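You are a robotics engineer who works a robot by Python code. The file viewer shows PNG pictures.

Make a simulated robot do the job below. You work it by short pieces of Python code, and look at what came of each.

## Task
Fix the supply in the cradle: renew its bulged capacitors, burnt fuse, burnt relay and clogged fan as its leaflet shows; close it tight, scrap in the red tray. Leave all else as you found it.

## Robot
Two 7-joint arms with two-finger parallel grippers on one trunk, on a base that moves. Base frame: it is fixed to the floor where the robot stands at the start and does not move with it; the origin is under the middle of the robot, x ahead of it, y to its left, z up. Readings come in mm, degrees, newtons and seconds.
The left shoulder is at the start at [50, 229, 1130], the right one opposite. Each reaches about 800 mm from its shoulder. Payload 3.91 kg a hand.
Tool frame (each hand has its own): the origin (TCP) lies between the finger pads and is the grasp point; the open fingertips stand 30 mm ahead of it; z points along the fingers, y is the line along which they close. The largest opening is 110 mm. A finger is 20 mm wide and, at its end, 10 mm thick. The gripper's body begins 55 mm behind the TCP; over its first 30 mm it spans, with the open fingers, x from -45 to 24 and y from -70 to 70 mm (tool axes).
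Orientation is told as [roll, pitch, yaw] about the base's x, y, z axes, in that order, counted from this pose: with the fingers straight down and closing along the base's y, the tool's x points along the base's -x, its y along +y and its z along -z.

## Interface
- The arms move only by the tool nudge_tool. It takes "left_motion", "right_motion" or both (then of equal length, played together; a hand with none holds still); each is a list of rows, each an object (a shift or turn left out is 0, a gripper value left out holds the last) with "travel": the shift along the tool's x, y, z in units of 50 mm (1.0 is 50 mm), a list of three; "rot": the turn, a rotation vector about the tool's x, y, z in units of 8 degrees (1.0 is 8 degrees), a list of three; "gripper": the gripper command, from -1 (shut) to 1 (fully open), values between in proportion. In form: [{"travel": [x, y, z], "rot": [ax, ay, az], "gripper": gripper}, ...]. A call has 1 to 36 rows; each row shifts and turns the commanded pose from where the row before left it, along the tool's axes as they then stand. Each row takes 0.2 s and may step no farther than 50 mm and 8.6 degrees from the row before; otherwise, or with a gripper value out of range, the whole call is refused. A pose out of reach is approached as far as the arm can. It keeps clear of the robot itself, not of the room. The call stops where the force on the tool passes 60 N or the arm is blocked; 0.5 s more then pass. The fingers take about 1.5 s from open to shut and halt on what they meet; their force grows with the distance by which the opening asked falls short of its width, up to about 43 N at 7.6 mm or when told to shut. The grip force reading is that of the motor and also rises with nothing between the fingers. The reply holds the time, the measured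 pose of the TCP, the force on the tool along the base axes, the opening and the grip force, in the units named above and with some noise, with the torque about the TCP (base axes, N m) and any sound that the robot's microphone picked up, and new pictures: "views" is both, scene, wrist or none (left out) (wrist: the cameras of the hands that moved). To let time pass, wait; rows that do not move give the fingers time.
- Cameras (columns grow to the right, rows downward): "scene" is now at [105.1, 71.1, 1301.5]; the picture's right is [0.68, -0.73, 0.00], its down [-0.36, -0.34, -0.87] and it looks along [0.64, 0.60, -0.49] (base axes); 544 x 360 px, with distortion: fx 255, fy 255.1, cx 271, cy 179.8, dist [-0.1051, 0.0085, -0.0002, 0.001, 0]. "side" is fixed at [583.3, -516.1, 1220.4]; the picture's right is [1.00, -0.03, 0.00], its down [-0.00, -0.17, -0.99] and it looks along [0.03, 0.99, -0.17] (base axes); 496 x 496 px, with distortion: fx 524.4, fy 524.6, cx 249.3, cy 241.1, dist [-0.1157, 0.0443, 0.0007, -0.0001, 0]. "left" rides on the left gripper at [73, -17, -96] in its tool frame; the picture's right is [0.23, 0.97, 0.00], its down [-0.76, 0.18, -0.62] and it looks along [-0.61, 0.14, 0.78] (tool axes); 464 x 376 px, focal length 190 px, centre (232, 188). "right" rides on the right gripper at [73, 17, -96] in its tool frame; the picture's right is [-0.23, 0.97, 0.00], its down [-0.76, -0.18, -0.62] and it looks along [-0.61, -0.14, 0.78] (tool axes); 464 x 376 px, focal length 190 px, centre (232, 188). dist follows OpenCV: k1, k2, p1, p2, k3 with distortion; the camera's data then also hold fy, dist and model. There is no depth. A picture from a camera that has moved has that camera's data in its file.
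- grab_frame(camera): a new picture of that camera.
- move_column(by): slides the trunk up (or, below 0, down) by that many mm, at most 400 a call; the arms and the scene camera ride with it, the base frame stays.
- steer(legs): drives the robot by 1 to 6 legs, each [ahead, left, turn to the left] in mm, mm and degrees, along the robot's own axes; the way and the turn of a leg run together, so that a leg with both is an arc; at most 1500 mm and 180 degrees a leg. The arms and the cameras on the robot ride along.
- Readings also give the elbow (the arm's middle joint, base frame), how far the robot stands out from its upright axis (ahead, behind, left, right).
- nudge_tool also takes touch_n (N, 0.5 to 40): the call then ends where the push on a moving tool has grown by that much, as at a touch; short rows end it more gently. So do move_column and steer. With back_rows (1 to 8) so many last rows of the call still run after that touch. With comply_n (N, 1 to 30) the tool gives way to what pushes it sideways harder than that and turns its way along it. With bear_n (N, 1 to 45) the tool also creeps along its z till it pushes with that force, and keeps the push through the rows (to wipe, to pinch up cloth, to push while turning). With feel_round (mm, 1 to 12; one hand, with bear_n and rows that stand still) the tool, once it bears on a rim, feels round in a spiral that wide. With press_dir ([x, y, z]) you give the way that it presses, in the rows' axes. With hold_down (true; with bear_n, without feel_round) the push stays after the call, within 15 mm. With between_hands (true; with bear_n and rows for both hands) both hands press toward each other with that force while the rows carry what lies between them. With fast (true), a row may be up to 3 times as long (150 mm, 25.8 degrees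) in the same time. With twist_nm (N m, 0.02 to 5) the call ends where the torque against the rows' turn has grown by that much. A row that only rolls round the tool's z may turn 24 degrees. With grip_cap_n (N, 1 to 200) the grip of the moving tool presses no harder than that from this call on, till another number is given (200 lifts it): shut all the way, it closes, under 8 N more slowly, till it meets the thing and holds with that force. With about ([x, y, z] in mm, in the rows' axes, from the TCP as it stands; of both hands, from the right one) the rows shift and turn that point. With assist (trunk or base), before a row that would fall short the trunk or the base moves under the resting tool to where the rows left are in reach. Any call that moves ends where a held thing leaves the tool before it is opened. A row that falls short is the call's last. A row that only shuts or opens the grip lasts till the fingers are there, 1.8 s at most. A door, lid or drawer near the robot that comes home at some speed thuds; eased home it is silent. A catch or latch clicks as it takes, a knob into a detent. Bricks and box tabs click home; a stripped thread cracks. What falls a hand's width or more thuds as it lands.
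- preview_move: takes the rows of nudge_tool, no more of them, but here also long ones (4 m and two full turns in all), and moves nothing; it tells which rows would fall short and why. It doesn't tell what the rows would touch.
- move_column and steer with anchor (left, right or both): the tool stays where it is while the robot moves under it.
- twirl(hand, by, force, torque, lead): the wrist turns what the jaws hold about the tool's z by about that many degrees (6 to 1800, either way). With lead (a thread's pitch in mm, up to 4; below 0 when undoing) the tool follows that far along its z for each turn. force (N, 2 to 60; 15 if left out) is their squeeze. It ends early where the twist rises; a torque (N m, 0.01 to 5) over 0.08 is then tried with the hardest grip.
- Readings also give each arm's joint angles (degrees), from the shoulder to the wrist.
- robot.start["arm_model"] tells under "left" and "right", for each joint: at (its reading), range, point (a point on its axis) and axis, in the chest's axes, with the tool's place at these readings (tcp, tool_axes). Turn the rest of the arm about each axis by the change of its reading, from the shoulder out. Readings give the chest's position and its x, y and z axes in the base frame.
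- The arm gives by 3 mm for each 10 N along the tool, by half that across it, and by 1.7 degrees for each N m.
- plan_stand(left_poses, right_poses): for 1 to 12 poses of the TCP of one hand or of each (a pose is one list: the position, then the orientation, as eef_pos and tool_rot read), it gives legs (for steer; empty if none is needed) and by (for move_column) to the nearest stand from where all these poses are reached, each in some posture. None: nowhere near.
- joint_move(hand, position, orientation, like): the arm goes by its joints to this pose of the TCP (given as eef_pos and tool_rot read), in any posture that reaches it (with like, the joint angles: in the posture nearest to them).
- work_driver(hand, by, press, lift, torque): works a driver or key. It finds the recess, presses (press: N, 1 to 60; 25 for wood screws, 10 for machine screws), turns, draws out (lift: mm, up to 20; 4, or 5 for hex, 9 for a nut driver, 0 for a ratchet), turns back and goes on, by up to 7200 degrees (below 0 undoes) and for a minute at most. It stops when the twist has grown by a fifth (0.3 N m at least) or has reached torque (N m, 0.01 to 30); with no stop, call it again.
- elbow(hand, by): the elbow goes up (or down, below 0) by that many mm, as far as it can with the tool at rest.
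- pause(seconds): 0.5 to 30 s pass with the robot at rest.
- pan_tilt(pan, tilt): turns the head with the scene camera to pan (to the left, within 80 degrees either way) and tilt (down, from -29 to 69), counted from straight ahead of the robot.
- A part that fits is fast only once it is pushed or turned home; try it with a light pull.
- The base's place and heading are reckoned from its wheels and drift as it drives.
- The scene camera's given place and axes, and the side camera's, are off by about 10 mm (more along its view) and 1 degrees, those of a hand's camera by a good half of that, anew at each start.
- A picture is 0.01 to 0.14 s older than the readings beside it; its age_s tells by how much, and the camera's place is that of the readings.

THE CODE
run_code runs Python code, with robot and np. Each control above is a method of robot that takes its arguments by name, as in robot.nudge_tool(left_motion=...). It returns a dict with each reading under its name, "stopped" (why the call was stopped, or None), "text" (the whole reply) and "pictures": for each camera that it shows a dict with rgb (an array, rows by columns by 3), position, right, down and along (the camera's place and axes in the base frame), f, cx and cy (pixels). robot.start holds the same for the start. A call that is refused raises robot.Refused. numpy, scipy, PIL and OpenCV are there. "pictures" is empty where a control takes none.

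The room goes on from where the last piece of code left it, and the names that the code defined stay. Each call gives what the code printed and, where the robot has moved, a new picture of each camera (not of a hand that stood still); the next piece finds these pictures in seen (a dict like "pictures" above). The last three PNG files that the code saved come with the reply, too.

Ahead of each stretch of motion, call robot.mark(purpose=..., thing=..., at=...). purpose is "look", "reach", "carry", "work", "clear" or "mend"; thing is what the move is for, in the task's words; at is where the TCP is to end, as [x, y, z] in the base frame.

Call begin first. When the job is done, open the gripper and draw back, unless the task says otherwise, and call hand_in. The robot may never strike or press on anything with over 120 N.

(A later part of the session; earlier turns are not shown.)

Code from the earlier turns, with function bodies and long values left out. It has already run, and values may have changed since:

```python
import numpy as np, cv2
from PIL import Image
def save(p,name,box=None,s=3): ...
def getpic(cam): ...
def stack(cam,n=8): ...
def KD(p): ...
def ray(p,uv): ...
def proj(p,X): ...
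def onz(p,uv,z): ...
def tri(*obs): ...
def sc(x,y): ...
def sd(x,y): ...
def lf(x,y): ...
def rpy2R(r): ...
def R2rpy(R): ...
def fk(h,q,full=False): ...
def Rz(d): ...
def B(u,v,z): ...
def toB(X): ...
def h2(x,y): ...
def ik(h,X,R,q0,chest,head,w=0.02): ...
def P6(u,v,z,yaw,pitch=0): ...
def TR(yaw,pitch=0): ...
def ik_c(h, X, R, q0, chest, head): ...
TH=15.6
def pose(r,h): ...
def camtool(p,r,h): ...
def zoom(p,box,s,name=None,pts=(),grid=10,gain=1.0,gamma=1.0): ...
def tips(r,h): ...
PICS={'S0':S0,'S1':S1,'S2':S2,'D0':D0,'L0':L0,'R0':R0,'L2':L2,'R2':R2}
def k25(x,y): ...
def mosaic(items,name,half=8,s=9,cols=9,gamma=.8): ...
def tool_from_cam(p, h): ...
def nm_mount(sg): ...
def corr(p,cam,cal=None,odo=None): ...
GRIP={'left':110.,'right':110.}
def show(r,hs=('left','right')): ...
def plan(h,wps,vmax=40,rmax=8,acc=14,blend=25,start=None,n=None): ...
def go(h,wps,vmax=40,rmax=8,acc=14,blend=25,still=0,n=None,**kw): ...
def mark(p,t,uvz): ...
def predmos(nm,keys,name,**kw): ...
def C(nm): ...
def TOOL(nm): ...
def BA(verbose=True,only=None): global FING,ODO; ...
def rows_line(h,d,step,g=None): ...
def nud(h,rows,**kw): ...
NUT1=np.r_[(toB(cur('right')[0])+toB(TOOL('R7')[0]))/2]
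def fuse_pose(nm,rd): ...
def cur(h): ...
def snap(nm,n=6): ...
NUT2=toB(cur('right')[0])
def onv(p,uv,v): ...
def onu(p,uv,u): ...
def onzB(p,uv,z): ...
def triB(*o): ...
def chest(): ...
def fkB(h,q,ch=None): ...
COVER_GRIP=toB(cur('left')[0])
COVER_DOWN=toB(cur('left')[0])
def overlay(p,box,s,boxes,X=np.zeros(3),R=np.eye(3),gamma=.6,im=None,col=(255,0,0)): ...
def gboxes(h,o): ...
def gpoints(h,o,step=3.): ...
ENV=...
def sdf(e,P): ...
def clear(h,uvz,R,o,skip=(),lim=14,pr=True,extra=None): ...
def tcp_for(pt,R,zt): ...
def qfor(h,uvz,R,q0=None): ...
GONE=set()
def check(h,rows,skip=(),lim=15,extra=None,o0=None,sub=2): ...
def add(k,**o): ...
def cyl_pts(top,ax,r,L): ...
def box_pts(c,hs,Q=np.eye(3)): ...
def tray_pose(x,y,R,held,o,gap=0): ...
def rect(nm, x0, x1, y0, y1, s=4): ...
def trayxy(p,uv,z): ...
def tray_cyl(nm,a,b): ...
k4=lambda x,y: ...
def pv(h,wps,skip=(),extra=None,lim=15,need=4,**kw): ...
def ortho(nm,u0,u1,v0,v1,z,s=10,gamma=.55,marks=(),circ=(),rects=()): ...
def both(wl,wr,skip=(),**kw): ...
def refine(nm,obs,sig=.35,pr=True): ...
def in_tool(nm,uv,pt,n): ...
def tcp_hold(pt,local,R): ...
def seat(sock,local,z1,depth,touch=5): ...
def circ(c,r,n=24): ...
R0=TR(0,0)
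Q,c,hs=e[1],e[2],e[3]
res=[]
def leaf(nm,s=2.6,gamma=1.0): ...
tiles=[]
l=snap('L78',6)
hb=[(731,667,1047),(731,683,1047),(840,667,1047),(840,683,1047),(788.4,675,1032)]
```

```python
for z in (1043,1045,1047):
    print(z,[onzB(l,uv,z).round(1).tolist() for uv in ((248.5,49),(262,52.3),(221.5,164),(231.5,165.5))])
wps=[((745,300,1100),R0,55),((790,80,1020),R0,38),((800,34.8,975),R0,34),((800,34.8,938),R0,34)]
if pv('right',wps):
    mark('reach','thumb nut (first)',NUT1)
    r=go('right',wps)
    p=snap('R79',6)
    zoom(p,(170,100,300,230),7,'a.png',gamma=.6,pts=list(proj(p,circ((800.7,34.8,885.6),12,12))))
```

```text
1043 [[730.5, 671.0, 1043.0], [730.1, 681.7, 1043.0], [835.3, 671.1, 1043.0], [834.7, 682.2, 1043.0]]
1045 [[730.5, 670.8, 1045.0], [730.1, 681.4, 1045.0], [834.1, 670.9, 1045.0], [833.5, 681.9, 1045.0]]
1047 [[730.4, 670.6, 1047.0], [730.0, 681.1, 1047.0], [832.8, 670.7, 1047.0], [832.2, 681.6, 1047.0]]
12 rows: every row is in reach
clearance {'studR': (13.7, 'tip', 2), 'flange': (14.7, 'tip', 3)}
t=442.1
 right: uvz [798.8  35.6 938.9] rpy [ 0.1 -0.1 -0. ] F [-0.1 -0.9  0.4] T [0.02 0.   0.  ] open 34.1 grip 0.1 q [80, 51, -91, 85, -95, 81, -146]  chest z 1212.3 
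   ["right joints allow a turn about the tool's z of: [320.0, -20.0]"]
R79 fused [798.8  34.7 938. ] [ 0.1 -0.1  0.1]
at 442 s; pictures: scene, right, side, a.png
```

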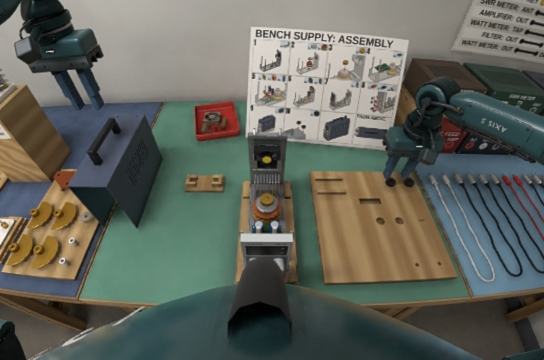

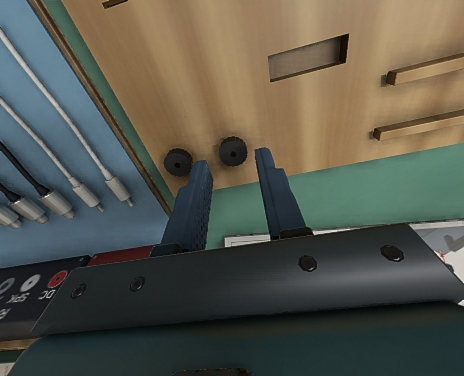

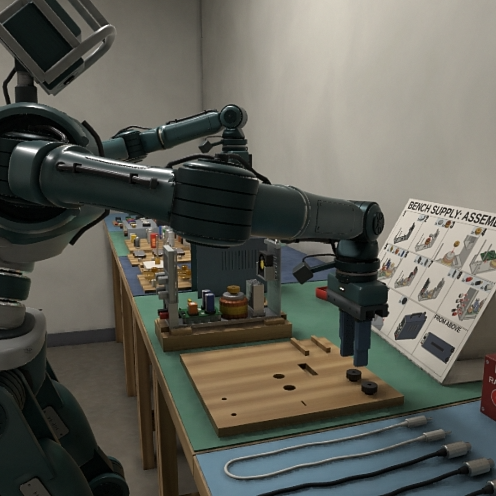

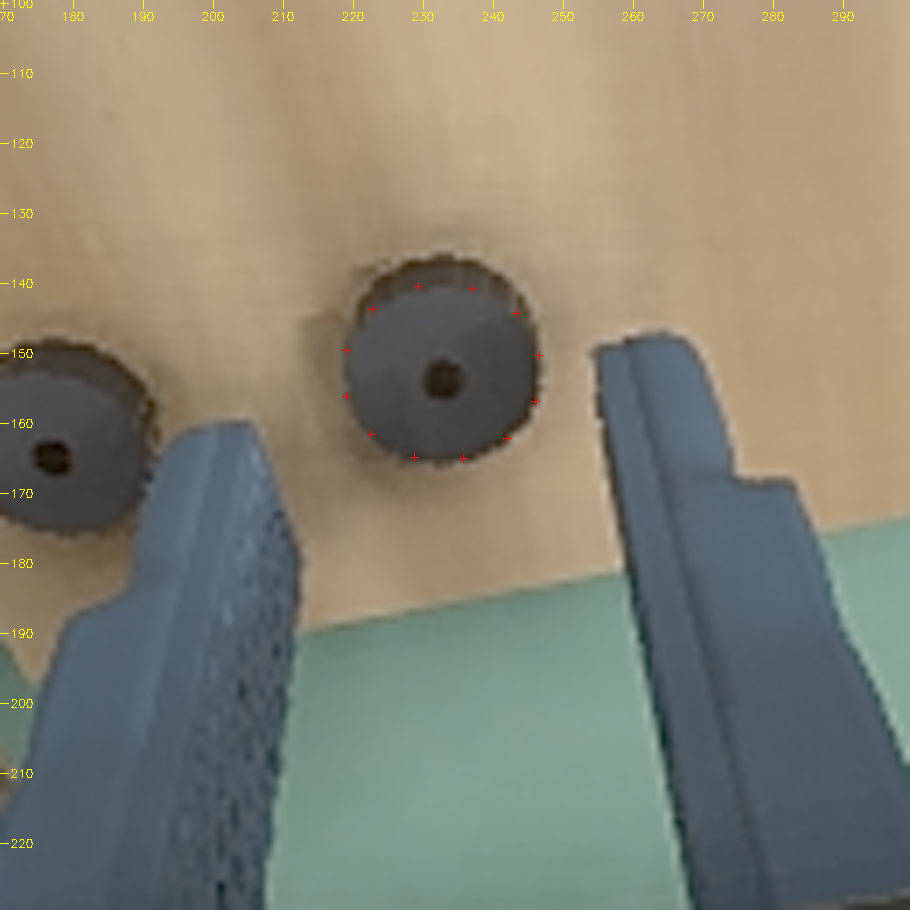

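```python
mark('reach','cover',(788.4,675.5,1047.5))
cur('left')
rows,g=plan('left',[((788.4,675.6,1075),R0,30),((788.4,675.6,1047.5),R0,30)],vmax=25,acc=8,blend=10)
r=nud('left',rows+[{'gripper':-1},{}]);GRIP['left']=0
l=snap('L80',6)
ims=[zoom(C(n),(130,0,350,240),3,None,gamma=.6,grid=20) for n in ('L13','L16','L80')]
Image.fromarray(np.hstack(ims)).save('a.png')
```

```text
t=444.5
 left: uvz [ 787.2  676.5 1049.2] rpy [0.3 0.1 0.1] F [0.3 0.2 0. ] T [0.05 0.03 0.02] open 13.9 grip 42.8 q [93, 57, -89, 89, 92, -94, 33]  chest z 1210.1 
   ["left joints allow a turn about the tool's z of: [200.0, -140.0]"]
L80 fused [ 787.5  676.8 1049.3] [ 0.2 -0.   0.1]
at 445 s; pictures: scene, left, side, a.png
```

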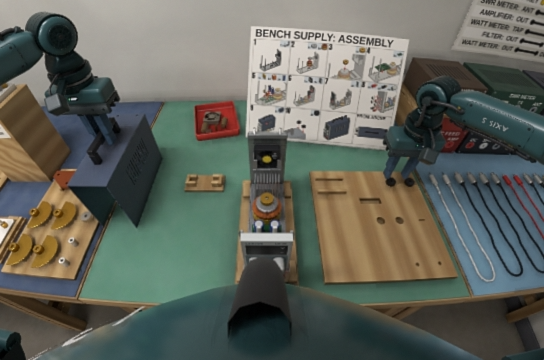

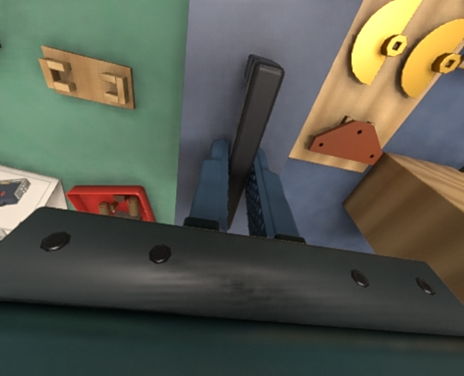

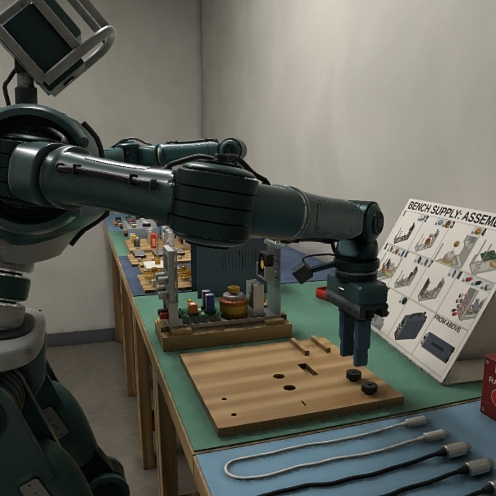

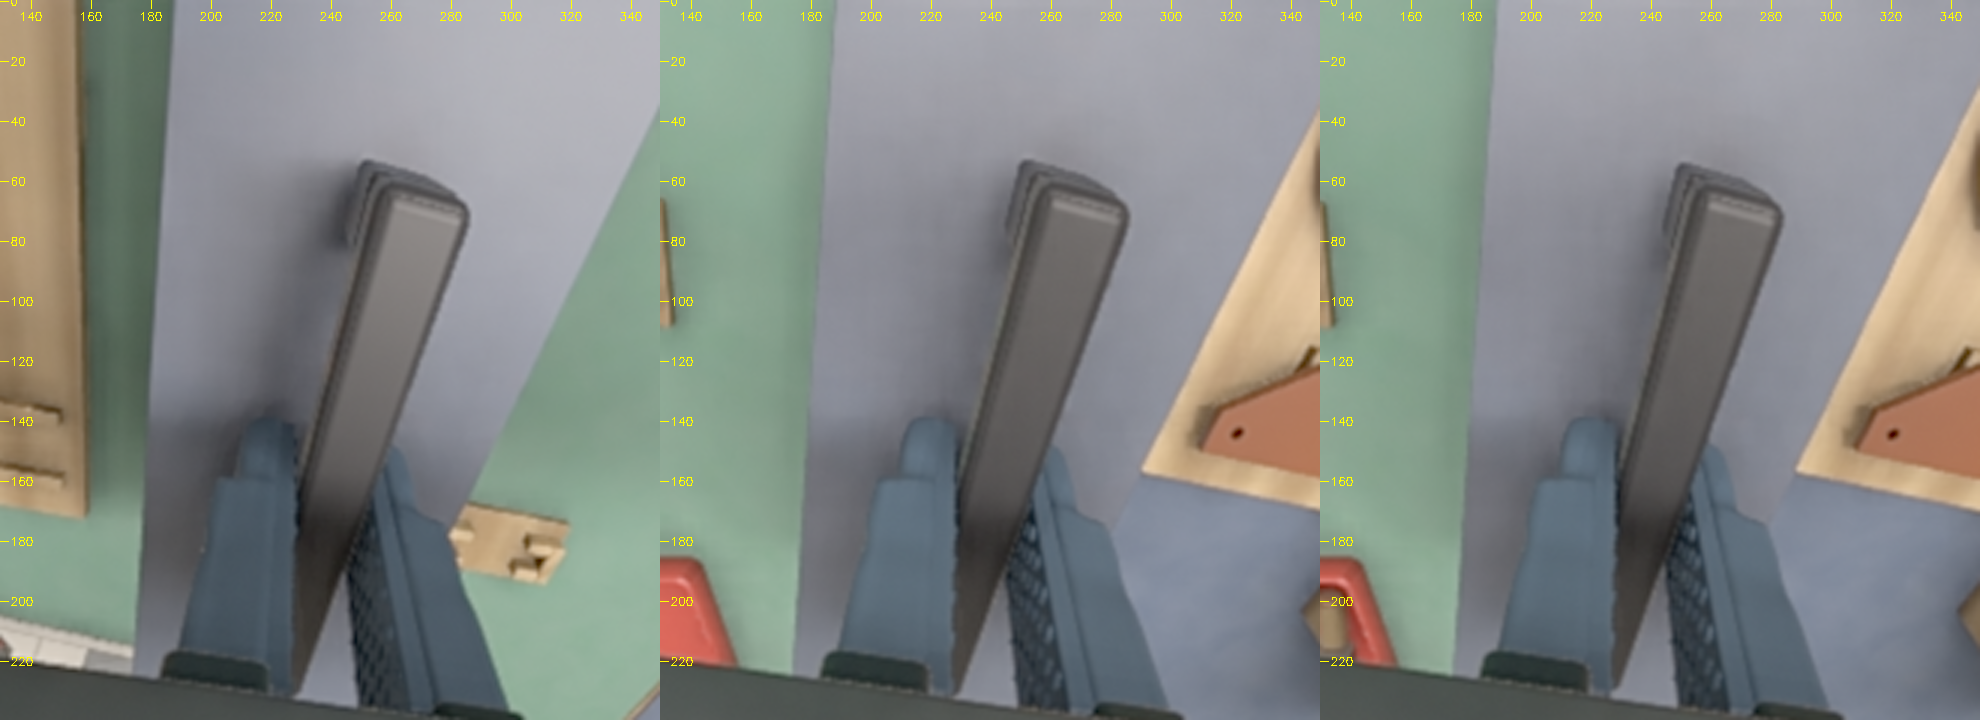

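```python
def cover_pts():
    P=[]
    for x in np.linspace(-111,111,23):
        for y in (-40.7,40.7):
            for z in (40,80,120,160,191): P.append((x,y,z))
    return np.array(P)
CH=cover_pts()
X=toB(cur('left')[0])
wps=[((X[0],X[1]-1,1105),R0),((750,590,1225),R0),((700,470,1278),R0),((672,343.7,1276),R0)]
print(pv('left',wps,extra=CH,skip=('cover','handle','table'),vmax=35,acc=9,blend=35,lim=30))
```

```text
17 rows: every row is in reach
clearance {'studR': (22.3, 'held', 15), 'studL': (23.0, 'held', 13)}
True
at 445 s; pictures: scene, side
```

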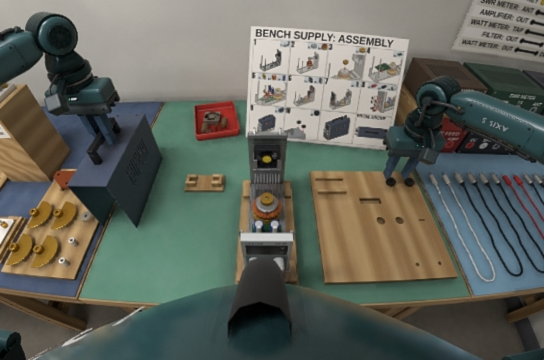

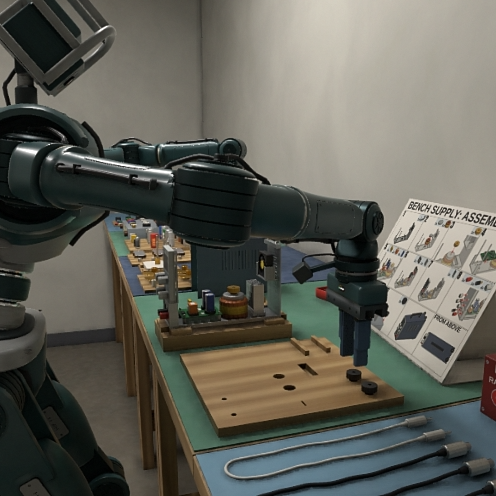

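```python
wps=[((X[0],X[1]-1,1105),R0),((750,590,1225),R0),((700,470,1280),R0),((672,343.7,1282),R0),((672,343.7,1254),R0)]
if pv('left',wps,extra=CH,skip=('cover','handle','table'),vmax=35,acc=8,blend=25,lim=30):
    mark('carry','cover',(672,343.7,1090.8))
    r=go('left',wps,vmax=35,acc=8,blend=25,still=1)
    GONE.update(['cover','handle'])
    l=snap('L81',4);s=snap('S81',6);d=snap('D81',6)
    zoom(s,(200,60,340,290),4,'a.png',gamma=.7)
    zoom(d,(150,150,300,280),7,'b.png',gamma=.7)
```

```text
18 rows: every row is in reach
clearance {'studL': (13.7, 'held', 17), 'studR': (14.3, 'held', 17), 'rodR': (14.4, 'held', 17), 'rodL': (14.5, 'held', 17), 'panel': (14.7, 'held', 17), 'flange': (15.3, 'held', 17), 'rear': (16.1, 'held', 17)}
t=448.6
 left: uvz [ 674.8  343.1 1254.4] rpy [-0.4  0.1  0.1] F [ 0.1 -0.3 -4.3] T [-0.03 -0.01 -0.04] open 13.9 grip 42.6 q [126, 14, -92, 87, 125, -98, 76]  chest z 1212.6 
   ["left joints allow a turn about the tool's z of: [250.0, -120.0]"]
L81 fused [ 674.6  343.  1253.9] [-0.4  0.1  0.1]
at 449 s; pictures: scene, left, side, a.png, b.png
```

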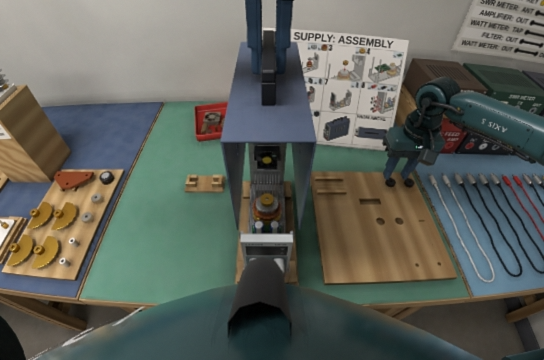

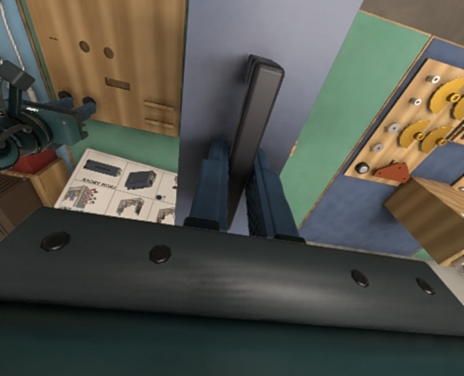

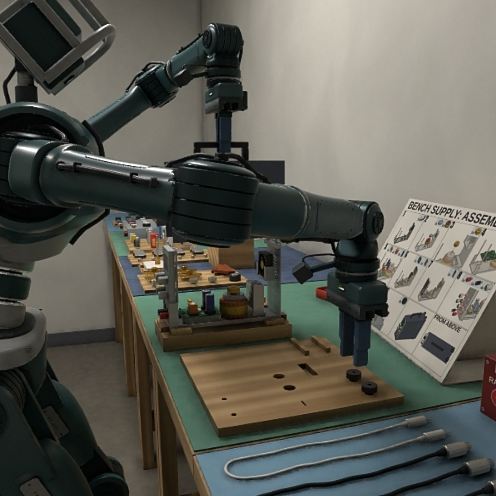

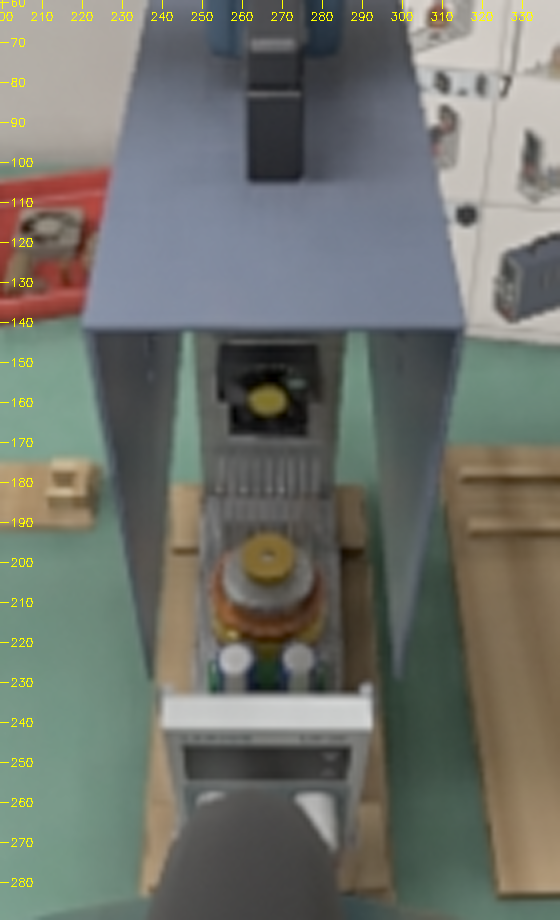

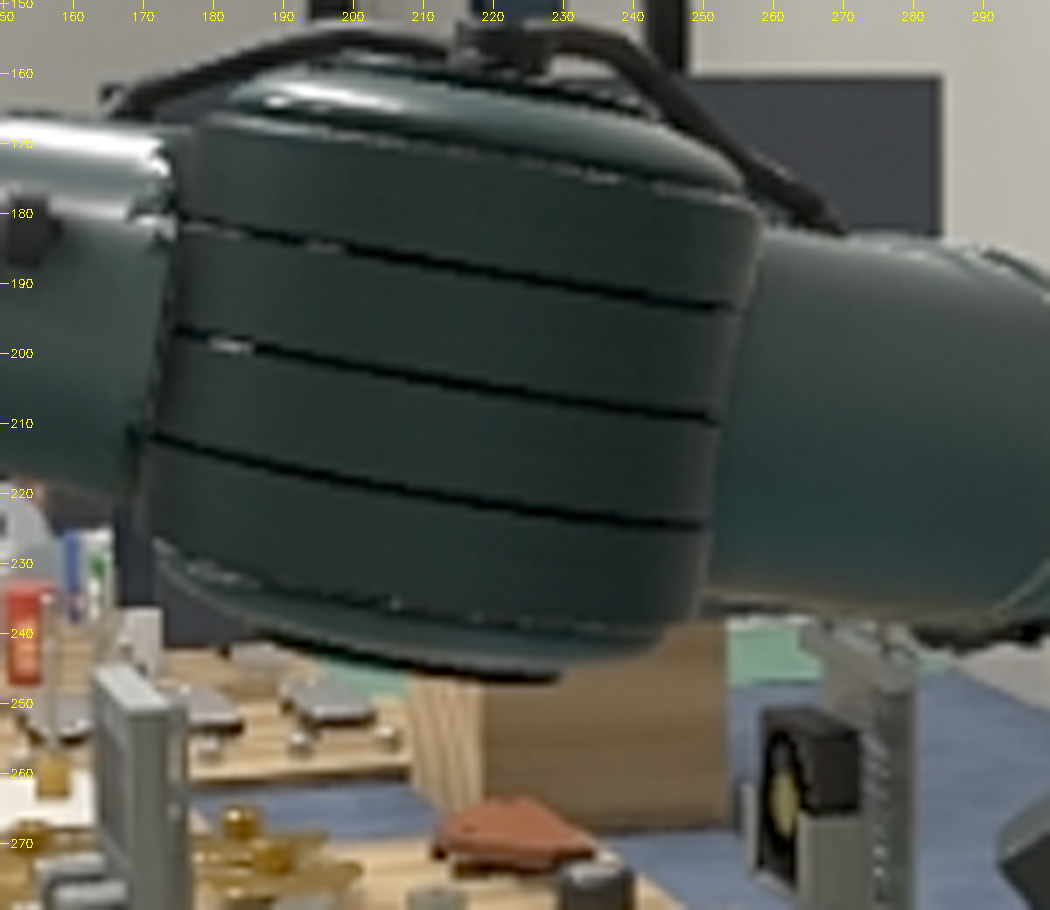

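```python
zoom(s,(225,210,310,250),12,'a.png',gamma=.7,grid=5)
zoom(s,(210,25,325,150),8,'b.png',gamma=.7,grid=5)
for nm,uv in (('botL',(236.8,229.5)),('botR',(299.3,229)),('topL',(220.5,141.5)),('topR',(315.5,141.3))):
    print(nm,onu(s,uv,563.6).round(1))
for nm,uv in (('panL',(240,233.5)),('panR',(292.7,233.5)),('panL2',(240.2,241.3)),('panR2',(292.8,241.3))):
    print(nm,onzB(s,uv,1049).round(1))
s77=C('S77')
for nm,uv in (('flL',(248.5,137)),('flR',(285.3,137))):
    print(nm,onzB(s77,uv,1047).round(1))
```

```text
botL [ 563.6  381.3 1065.9]
botR [ 563.6  300.6 1068.1]
topL [ 563.6  382.1 1214.6]
topR [ 563.6  301.7 1215.8]
panL [ 567.   378.7 1049. ]
panR [ 567.5  307.4 1049. ]
panL2 [ 555.4  377.7 1049. ]
panR2 [ 555.8  307.9 1049. ]
flL [ 770.6  378.3 1047. ]
flR [ 771.5  309.1 1047. ]
at 449 s; pictures: a.png, b.png
```

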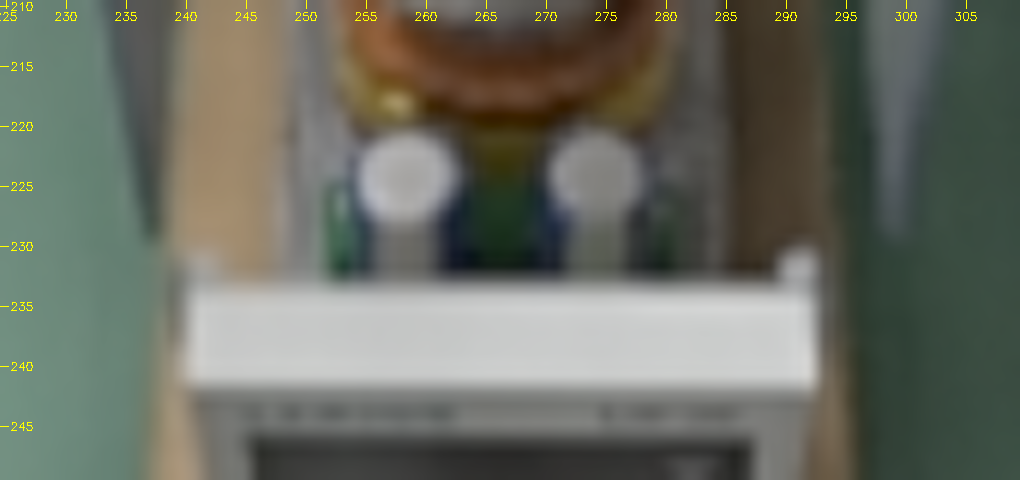

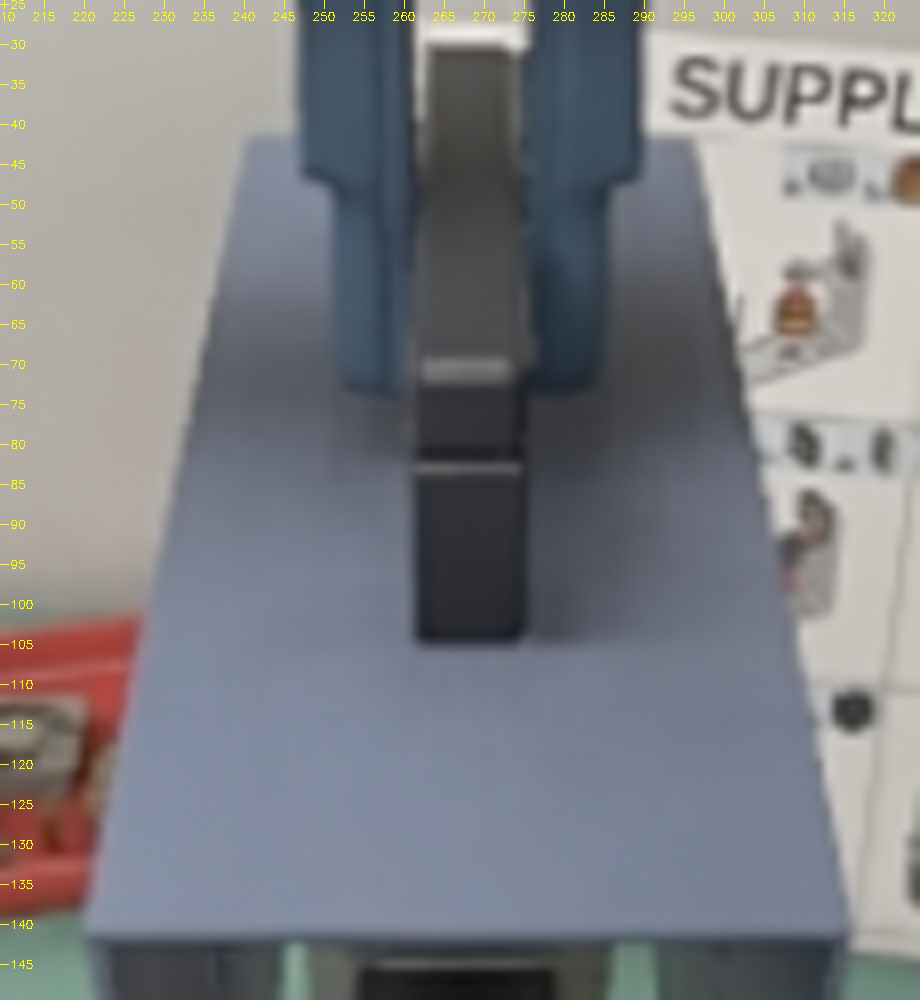

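```python
print(onu(s,(240.3,41.5),785).round(1),onu(s,(296.5,42),785).round(1))
RC=TR(0.2,0)
mark('carry','cover',(672,343.9,1090.8))
rows,_=plan('left',[((672,344.0,1247),RC)],vmax=4,acc=2.5)
rows2,_=plan('left',[((672,344.0,1110),RC)],vmax=6,acc=3,start=(B(672,344.0,1247),RC))
print(len(rows),len(rows2))
r=nud('left',rows+rows2,touch_n=7)
l=snap('L82',4);s=snap('S82',6);d=snap('D82',6)
zoom(s,(215,100,320,280),5,'a.png',gamma=.7)
zoom(d,(150,215,300,345),7,'b.png',gamma=.7)
```

```text
[ 785.   383.4 1214.9] [ 785.   301.6 1215.2]
3 24
t=455.2
 left: uvz [ 671.4  344.  1108.5] rpy [ 0.2  0.  -0. ] F [ 0.7 -1.1 -4.3] T [-0.    0.03  0.  ] open 13.9 grip 43.2 q [115, 16, -101, 102, 113, -82, 83]  chest z 1212.4 
   ["left joints allow a turn about the tool's z of: [260.0, -120.0]"]
L82 fused [ 671.8  344.1 1108.3] [0.2 0.  0. ]
at 455 s; pictures: scene, left, side, a.png, b.png
```

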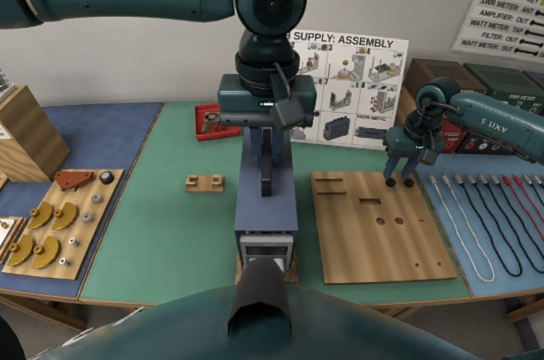

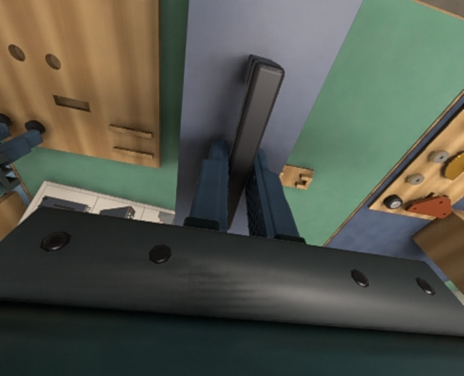

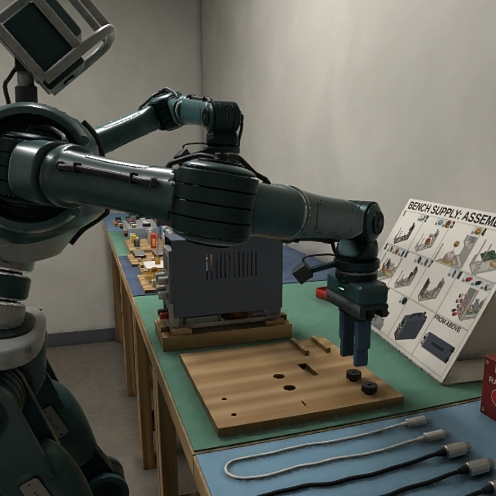

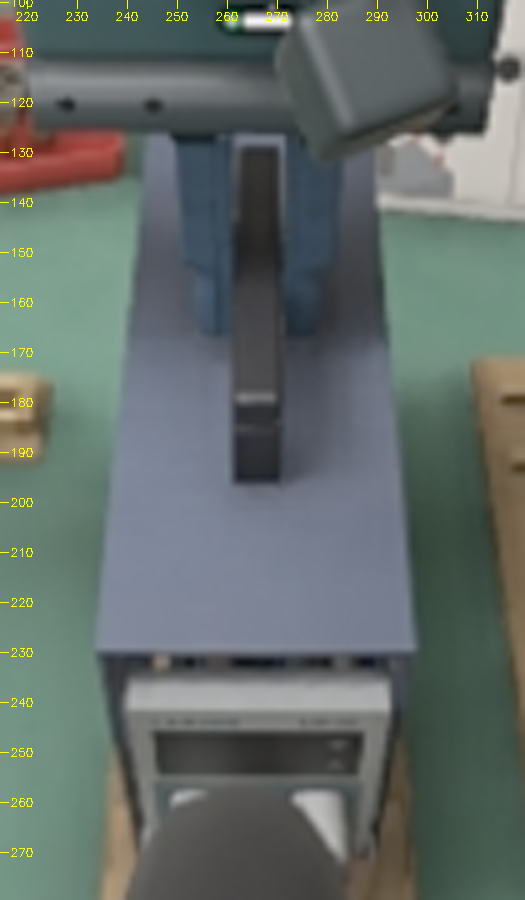

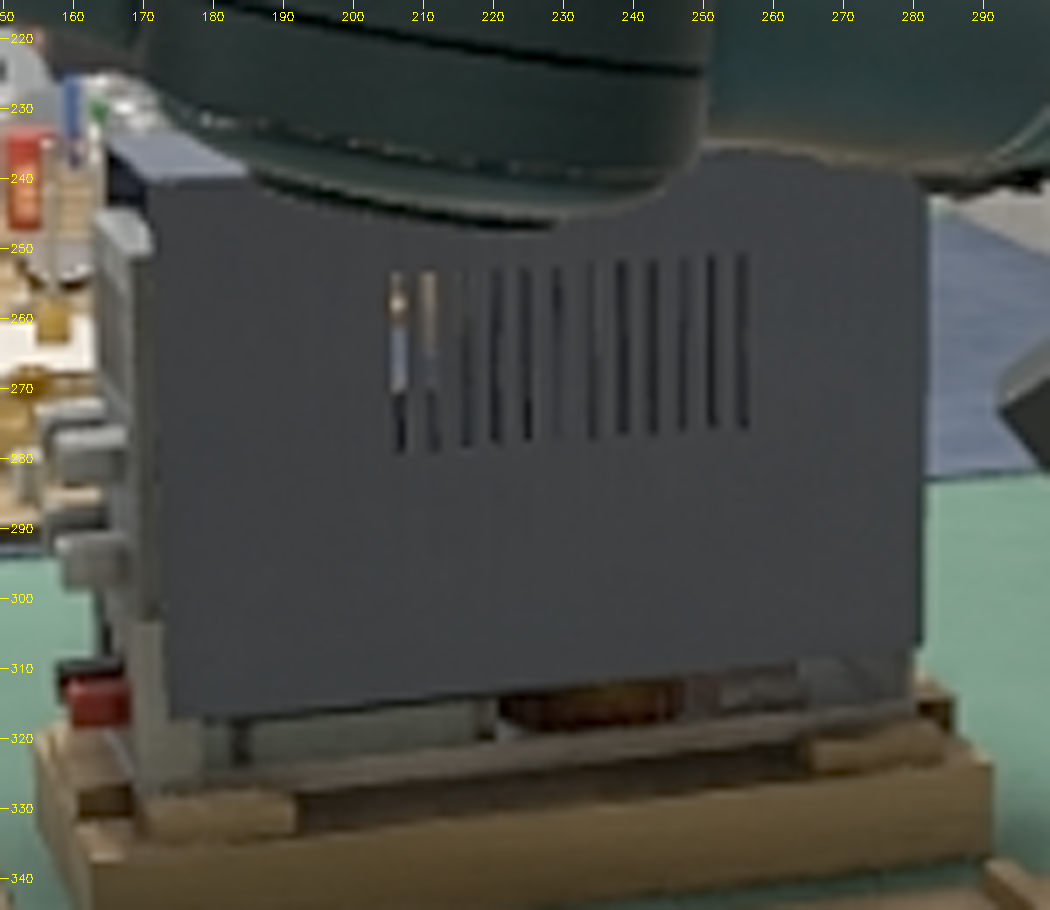

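```python
r=nud('left',rows_line('left',(0,-0.2,-22),1.6),touch_n=7)
l=snap('L83',4);s=snap('S83',6);d=snap('D83',6)
zoom(s,(215,100,320,280),5,'a.png',gamma=.7)
a=zoom(d,(150,215,300,345),6,None,gamma=.7);b=zoom(C('D11'),(150,215,300,345),6,None,gamma=.7)
Image.fromarray(np.hstack([a,b])).save('b.png')
```

```text
t=458.6 STOPPED: stopped in row 14 (left hand): the force on the tool changed by as much as was asked; the commanded pose now lies on the row's line, as far along as the tool got
 left: uvz [ 671.   343.9 1091. ] rpy [0.2 0.2 0.1] F [ 0.1 -0.2 -3.7] T [ 0.05 -0.02  0.  ] open 13.9 grip 42.4 q [113, 15, -102, 103, 111, -80, 84]  chest z 1212.3 
   ["left joints allow a turn about the tool's z of: [260.0, -120.0]", "stopped in row 14 (left hand): the force on the tool changed by as much as was asked; the commanded pose now lies on the row's line, as far along as the tool got"]
L83 fused [ 670.9  343.8 1090.7] [0.2 0.1 0.1]
at 459 s; pictures: scene, left, side, a.png, b.png
```

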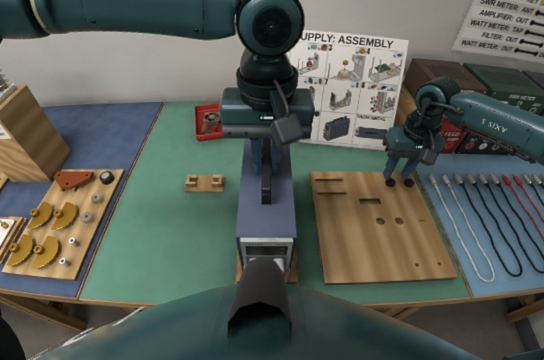

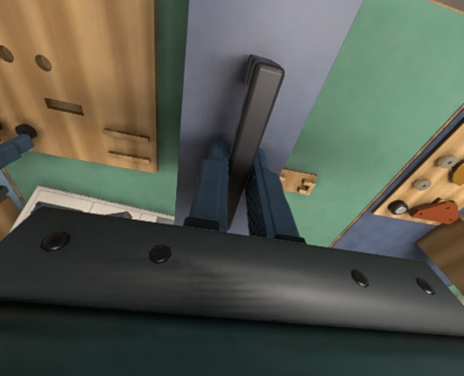

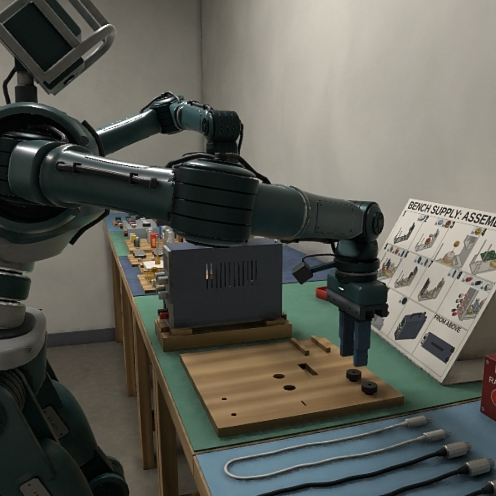

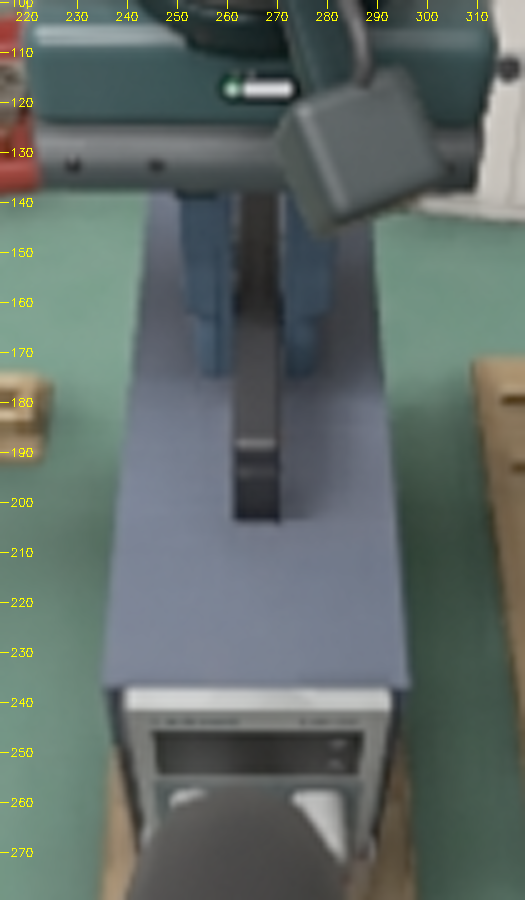

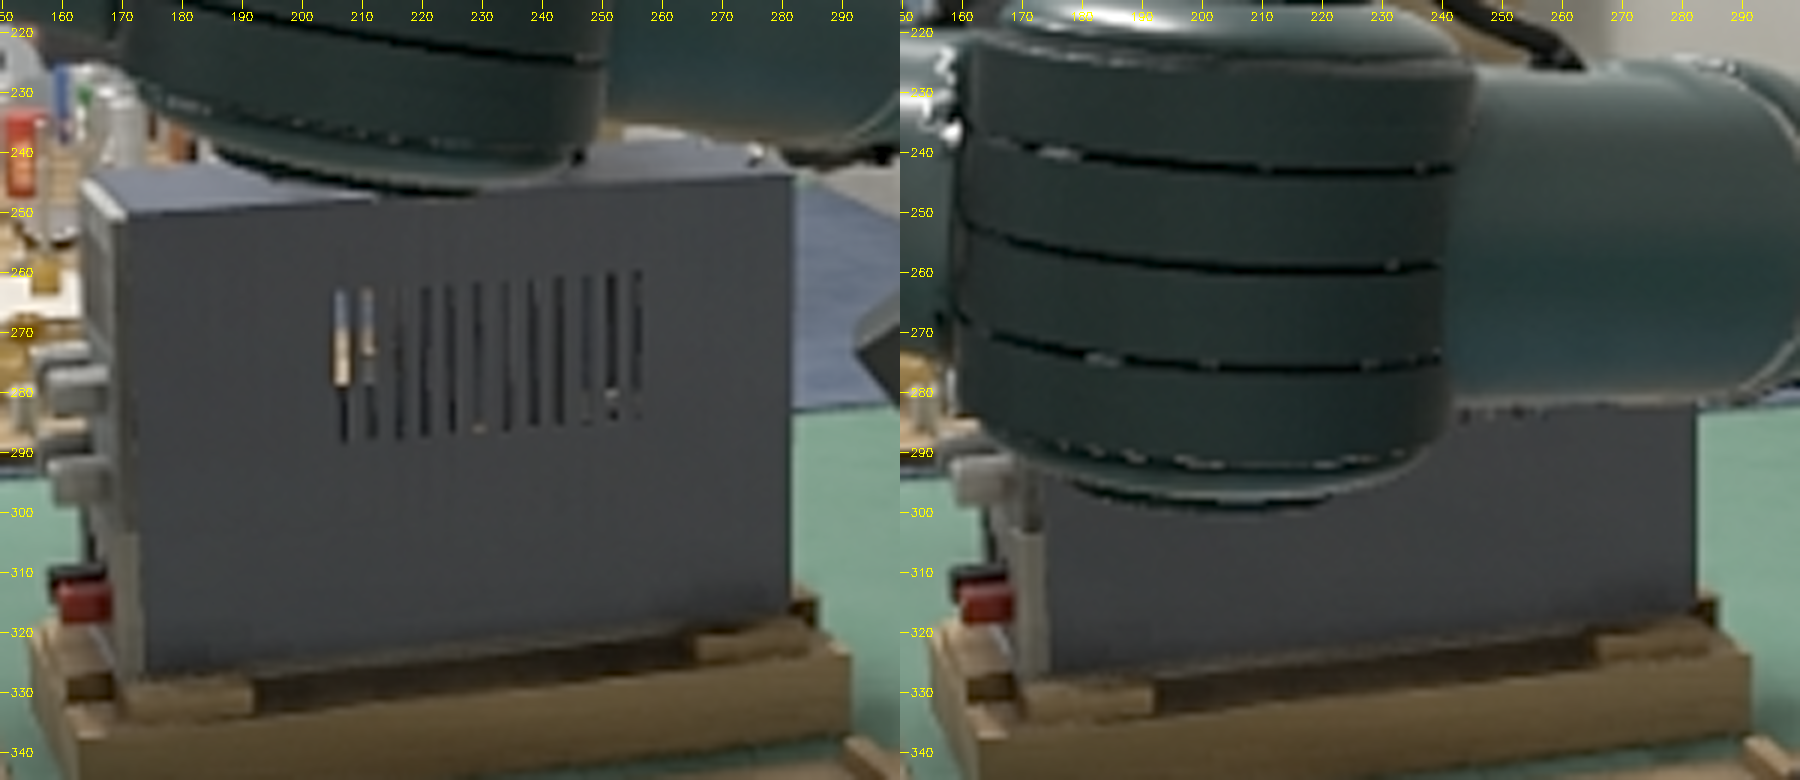

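```python
def edge(nm,rows_,x0,x1):
    g=PICS[nm]['rgbf'][rows_[0]:rows_[1],x0:x1].mean((0,2));dg=np.abs(np.diff(g));i=dg.argmax();w=dg[max(0,i-1):i+2]
    return x0+.5+(np.arange(max(0,i-1),i+2)[:len(w)]*w).sum()/w.sum()
def edgeh(nm,cols,y0,y1):
    g=PICS[nm]['rgbf'][y0:y1,cols[0]:cols[1]].mean((1,2));dg=np.abs(np.diff(g));i=dg.argmax();w=dg[max(0,i-1):i+2]
    return y0+.5+(np.arange(max(0,i-1),i+2)[:len(w)]*w).sum()/w.sum()
for nm in ('D0','D3','D8','D11','D82','D83'):
    print(nm,round(edge(nm,(288,305),277,288),2),round(edge(nm,(306,316),171,180),2),round(edgeh(nm,(176,182),321,329),2))
```

```text
D0 282.5 173.72 327.19
D3 282.51 173.67 327.14
D8 282.51 173.64 327.32
D11 282.51 173.64 327.15
D82 281.73 172.78 327.27
D83 281.54 172.62 327.22
at 459 s; pictures: none, as the robot has not moved
```

```python
mark('work','cover',(672.8,343.8,1090.3))
r=nud('left',rows_line('left',(2.0,0,0.2),0.7)+rows_line('left',(0,0,-1.6),0.8)+[{}],touch_n=8)
d=snap('D84',6);nm='D84'
print(nm,round(edge(nm,(288,305),277,288),2),round(edge(nm,(306,316),171,180),2),round(edgeh(nm,(176,182),321,329),2))
```

```text
t=460.1
 left: uvz [ 672.9  343.5 1091.2] rpy [0.1 0.  0.1] F [-0.  -0.5 -0.8] T [-0.05 -0.14 -0.02] open 13.9 grip 43.1 q [113, 15, -102, 103, 110, -80, 83]  chest z 1212.4 
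   ["left joints allow a turn about the tool's z of: [260.0, -120.0]"]
D84 282.51 173.82 327.02
at 460 s; pictures: scene, side
```

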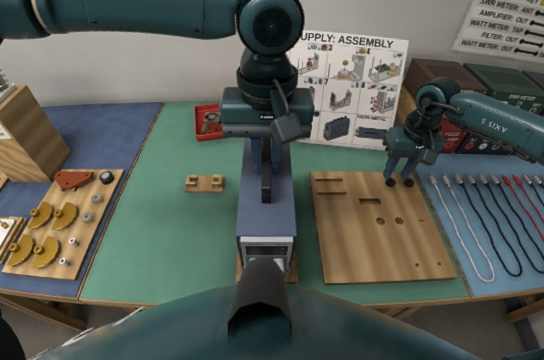

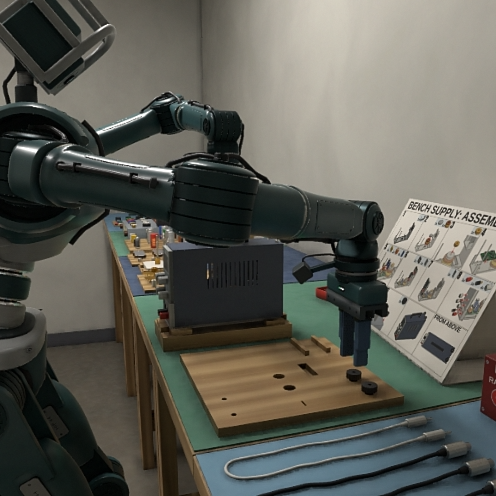

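```python
mark('clear','cover',(660,640,1165))
Xb,R=cur('left');X=toB(Xb)
rows=[{'gripper':34/55-1}];GRIP['left']=34
r2,_=plan('left',[((X[0],X[1],1150),R0),((668,420,1170),R0),((660,640,1165),R0)],blend=20,acc=12)
ENV['coverOn']=('b',561,784,302,385,898,1051);ENV['handleOn']=('b',614,722,336.5,351,1051,1086)
print(robot.preview_move(left_motion=rows+r2)['text']);check('left',r2,o0=34)
r=nud('left',rows+r2)
s=snap('S85',6);d=snap('D85',6);nm='D85'
print(nm,round(edge(nm,(288,305),277,288),2),round(edge(nm,(306,316),171,180),2),round(edgeh(nm,(176,182),321,329),2))
zoom(s,(225,115,310,275),6,'a.png',gamma=.7)
```

```text
every row is in reach
clearance {'handleOn': (9.8, 'tip', 0)}
t=463.3
 left: uvz [ 659.3  643.2 1162.1] rpy [-0.1 -0.2  0.1] F [ 0.   0.8 -0.6] T [ 0.04 -0.03  0.  ] open 33.4 grip 0.0 q [122, 68, -100, 116, 110, -102, 50]  chest z 1213.0 
   ["left joints allow a turn about the tool's z of: [220.0, -120.0]"]
D85 282.51 173.81 327.04
at 463 s; pictures: scene, left, side, a.png
```

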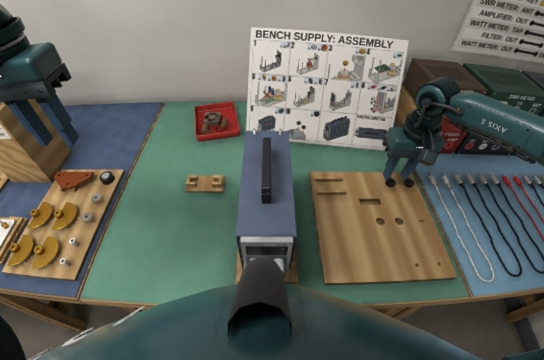

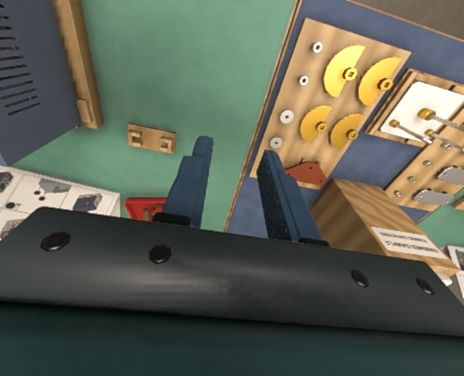

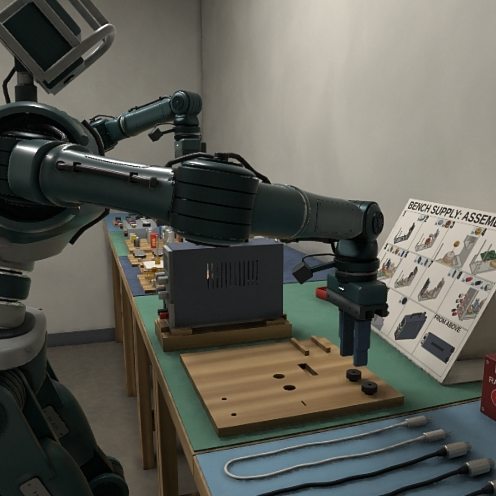

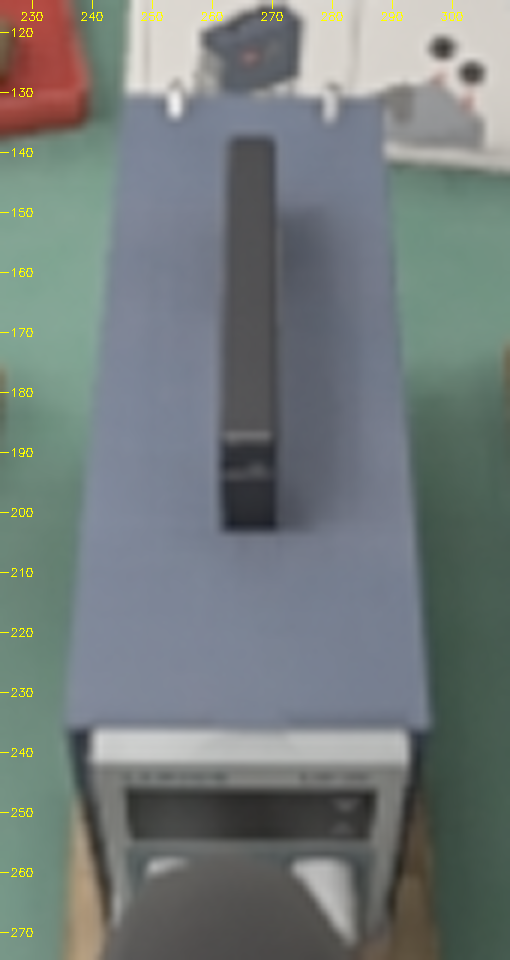

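```python
p=snap('R86',6)
def darkc(p,uv,r=4):
    x,y=int(round(uv[0])),int(round(uv[1]));g=p['rgbf'][y-r:y+r+1,x-r:x+r+1].mean(2)
    w=np.clip(np.median(g[[0,-1]])*.8-g,0,None);Y,X_=np.mgrid[y-r:y+r+1,x-r:x+r+1]
    return np.array([(X_*w).sum()/w.sum(),(Y*w).sum()/w.sum()])
h1=darkc(p,(232.8,153.9));h2=darkc(p,(177,164.8));print(h1,h2)
N1=onzB(p,h1,886.5);N2=onzB(p,h2,886.5);print(N1,N2)
mark('reach','thumb nut (first)',(N1[0],N1[1],905.5))
r=go('right',[((N1[0],N1[1],925),R0,34),((N1[0],N1[1],905.5),R0,34)],vmax=8,acc=4,blend=5,touch_n=8)
p=snap('R87',6);h=darkc(p,(232.5,174.5),5);print(h,onzB(p,h,886.5))
zoom(p,(190,140,280,210),9,'a.png',gamma=.6,pts=[h,(232.5,174.5)])
```

```text
R86 fused [798.6  34.8 938.3] [ 0.1 -0.1  0.1]
[232.76 154.44] [177.29 165.41]
[801.32  34.81 886.5 ] [800.67 -15.45 886.5 ]
t=465.3
 right: uvz [801.2  35.8 905.2] rpy [ 0.1 -0.1 -0. ] F [ 0.6 -0.3  0.4] T [-0.    0.03  0.01] open 34.1 grip 0.1 q [77, 50, -92, 82, -97, 77, -147]  chest z 1213.0 
   ["right joints allow a turn about the tool's z of: [320.0, -20.0]"]
R87 fused [801.3  35.4 904.3] [ 0.1 -0.1  0.1]
[232.45 174.52] [801.07  35.48 886.5 ]
at 465 s; pictures: scene, right, side, a.png
```

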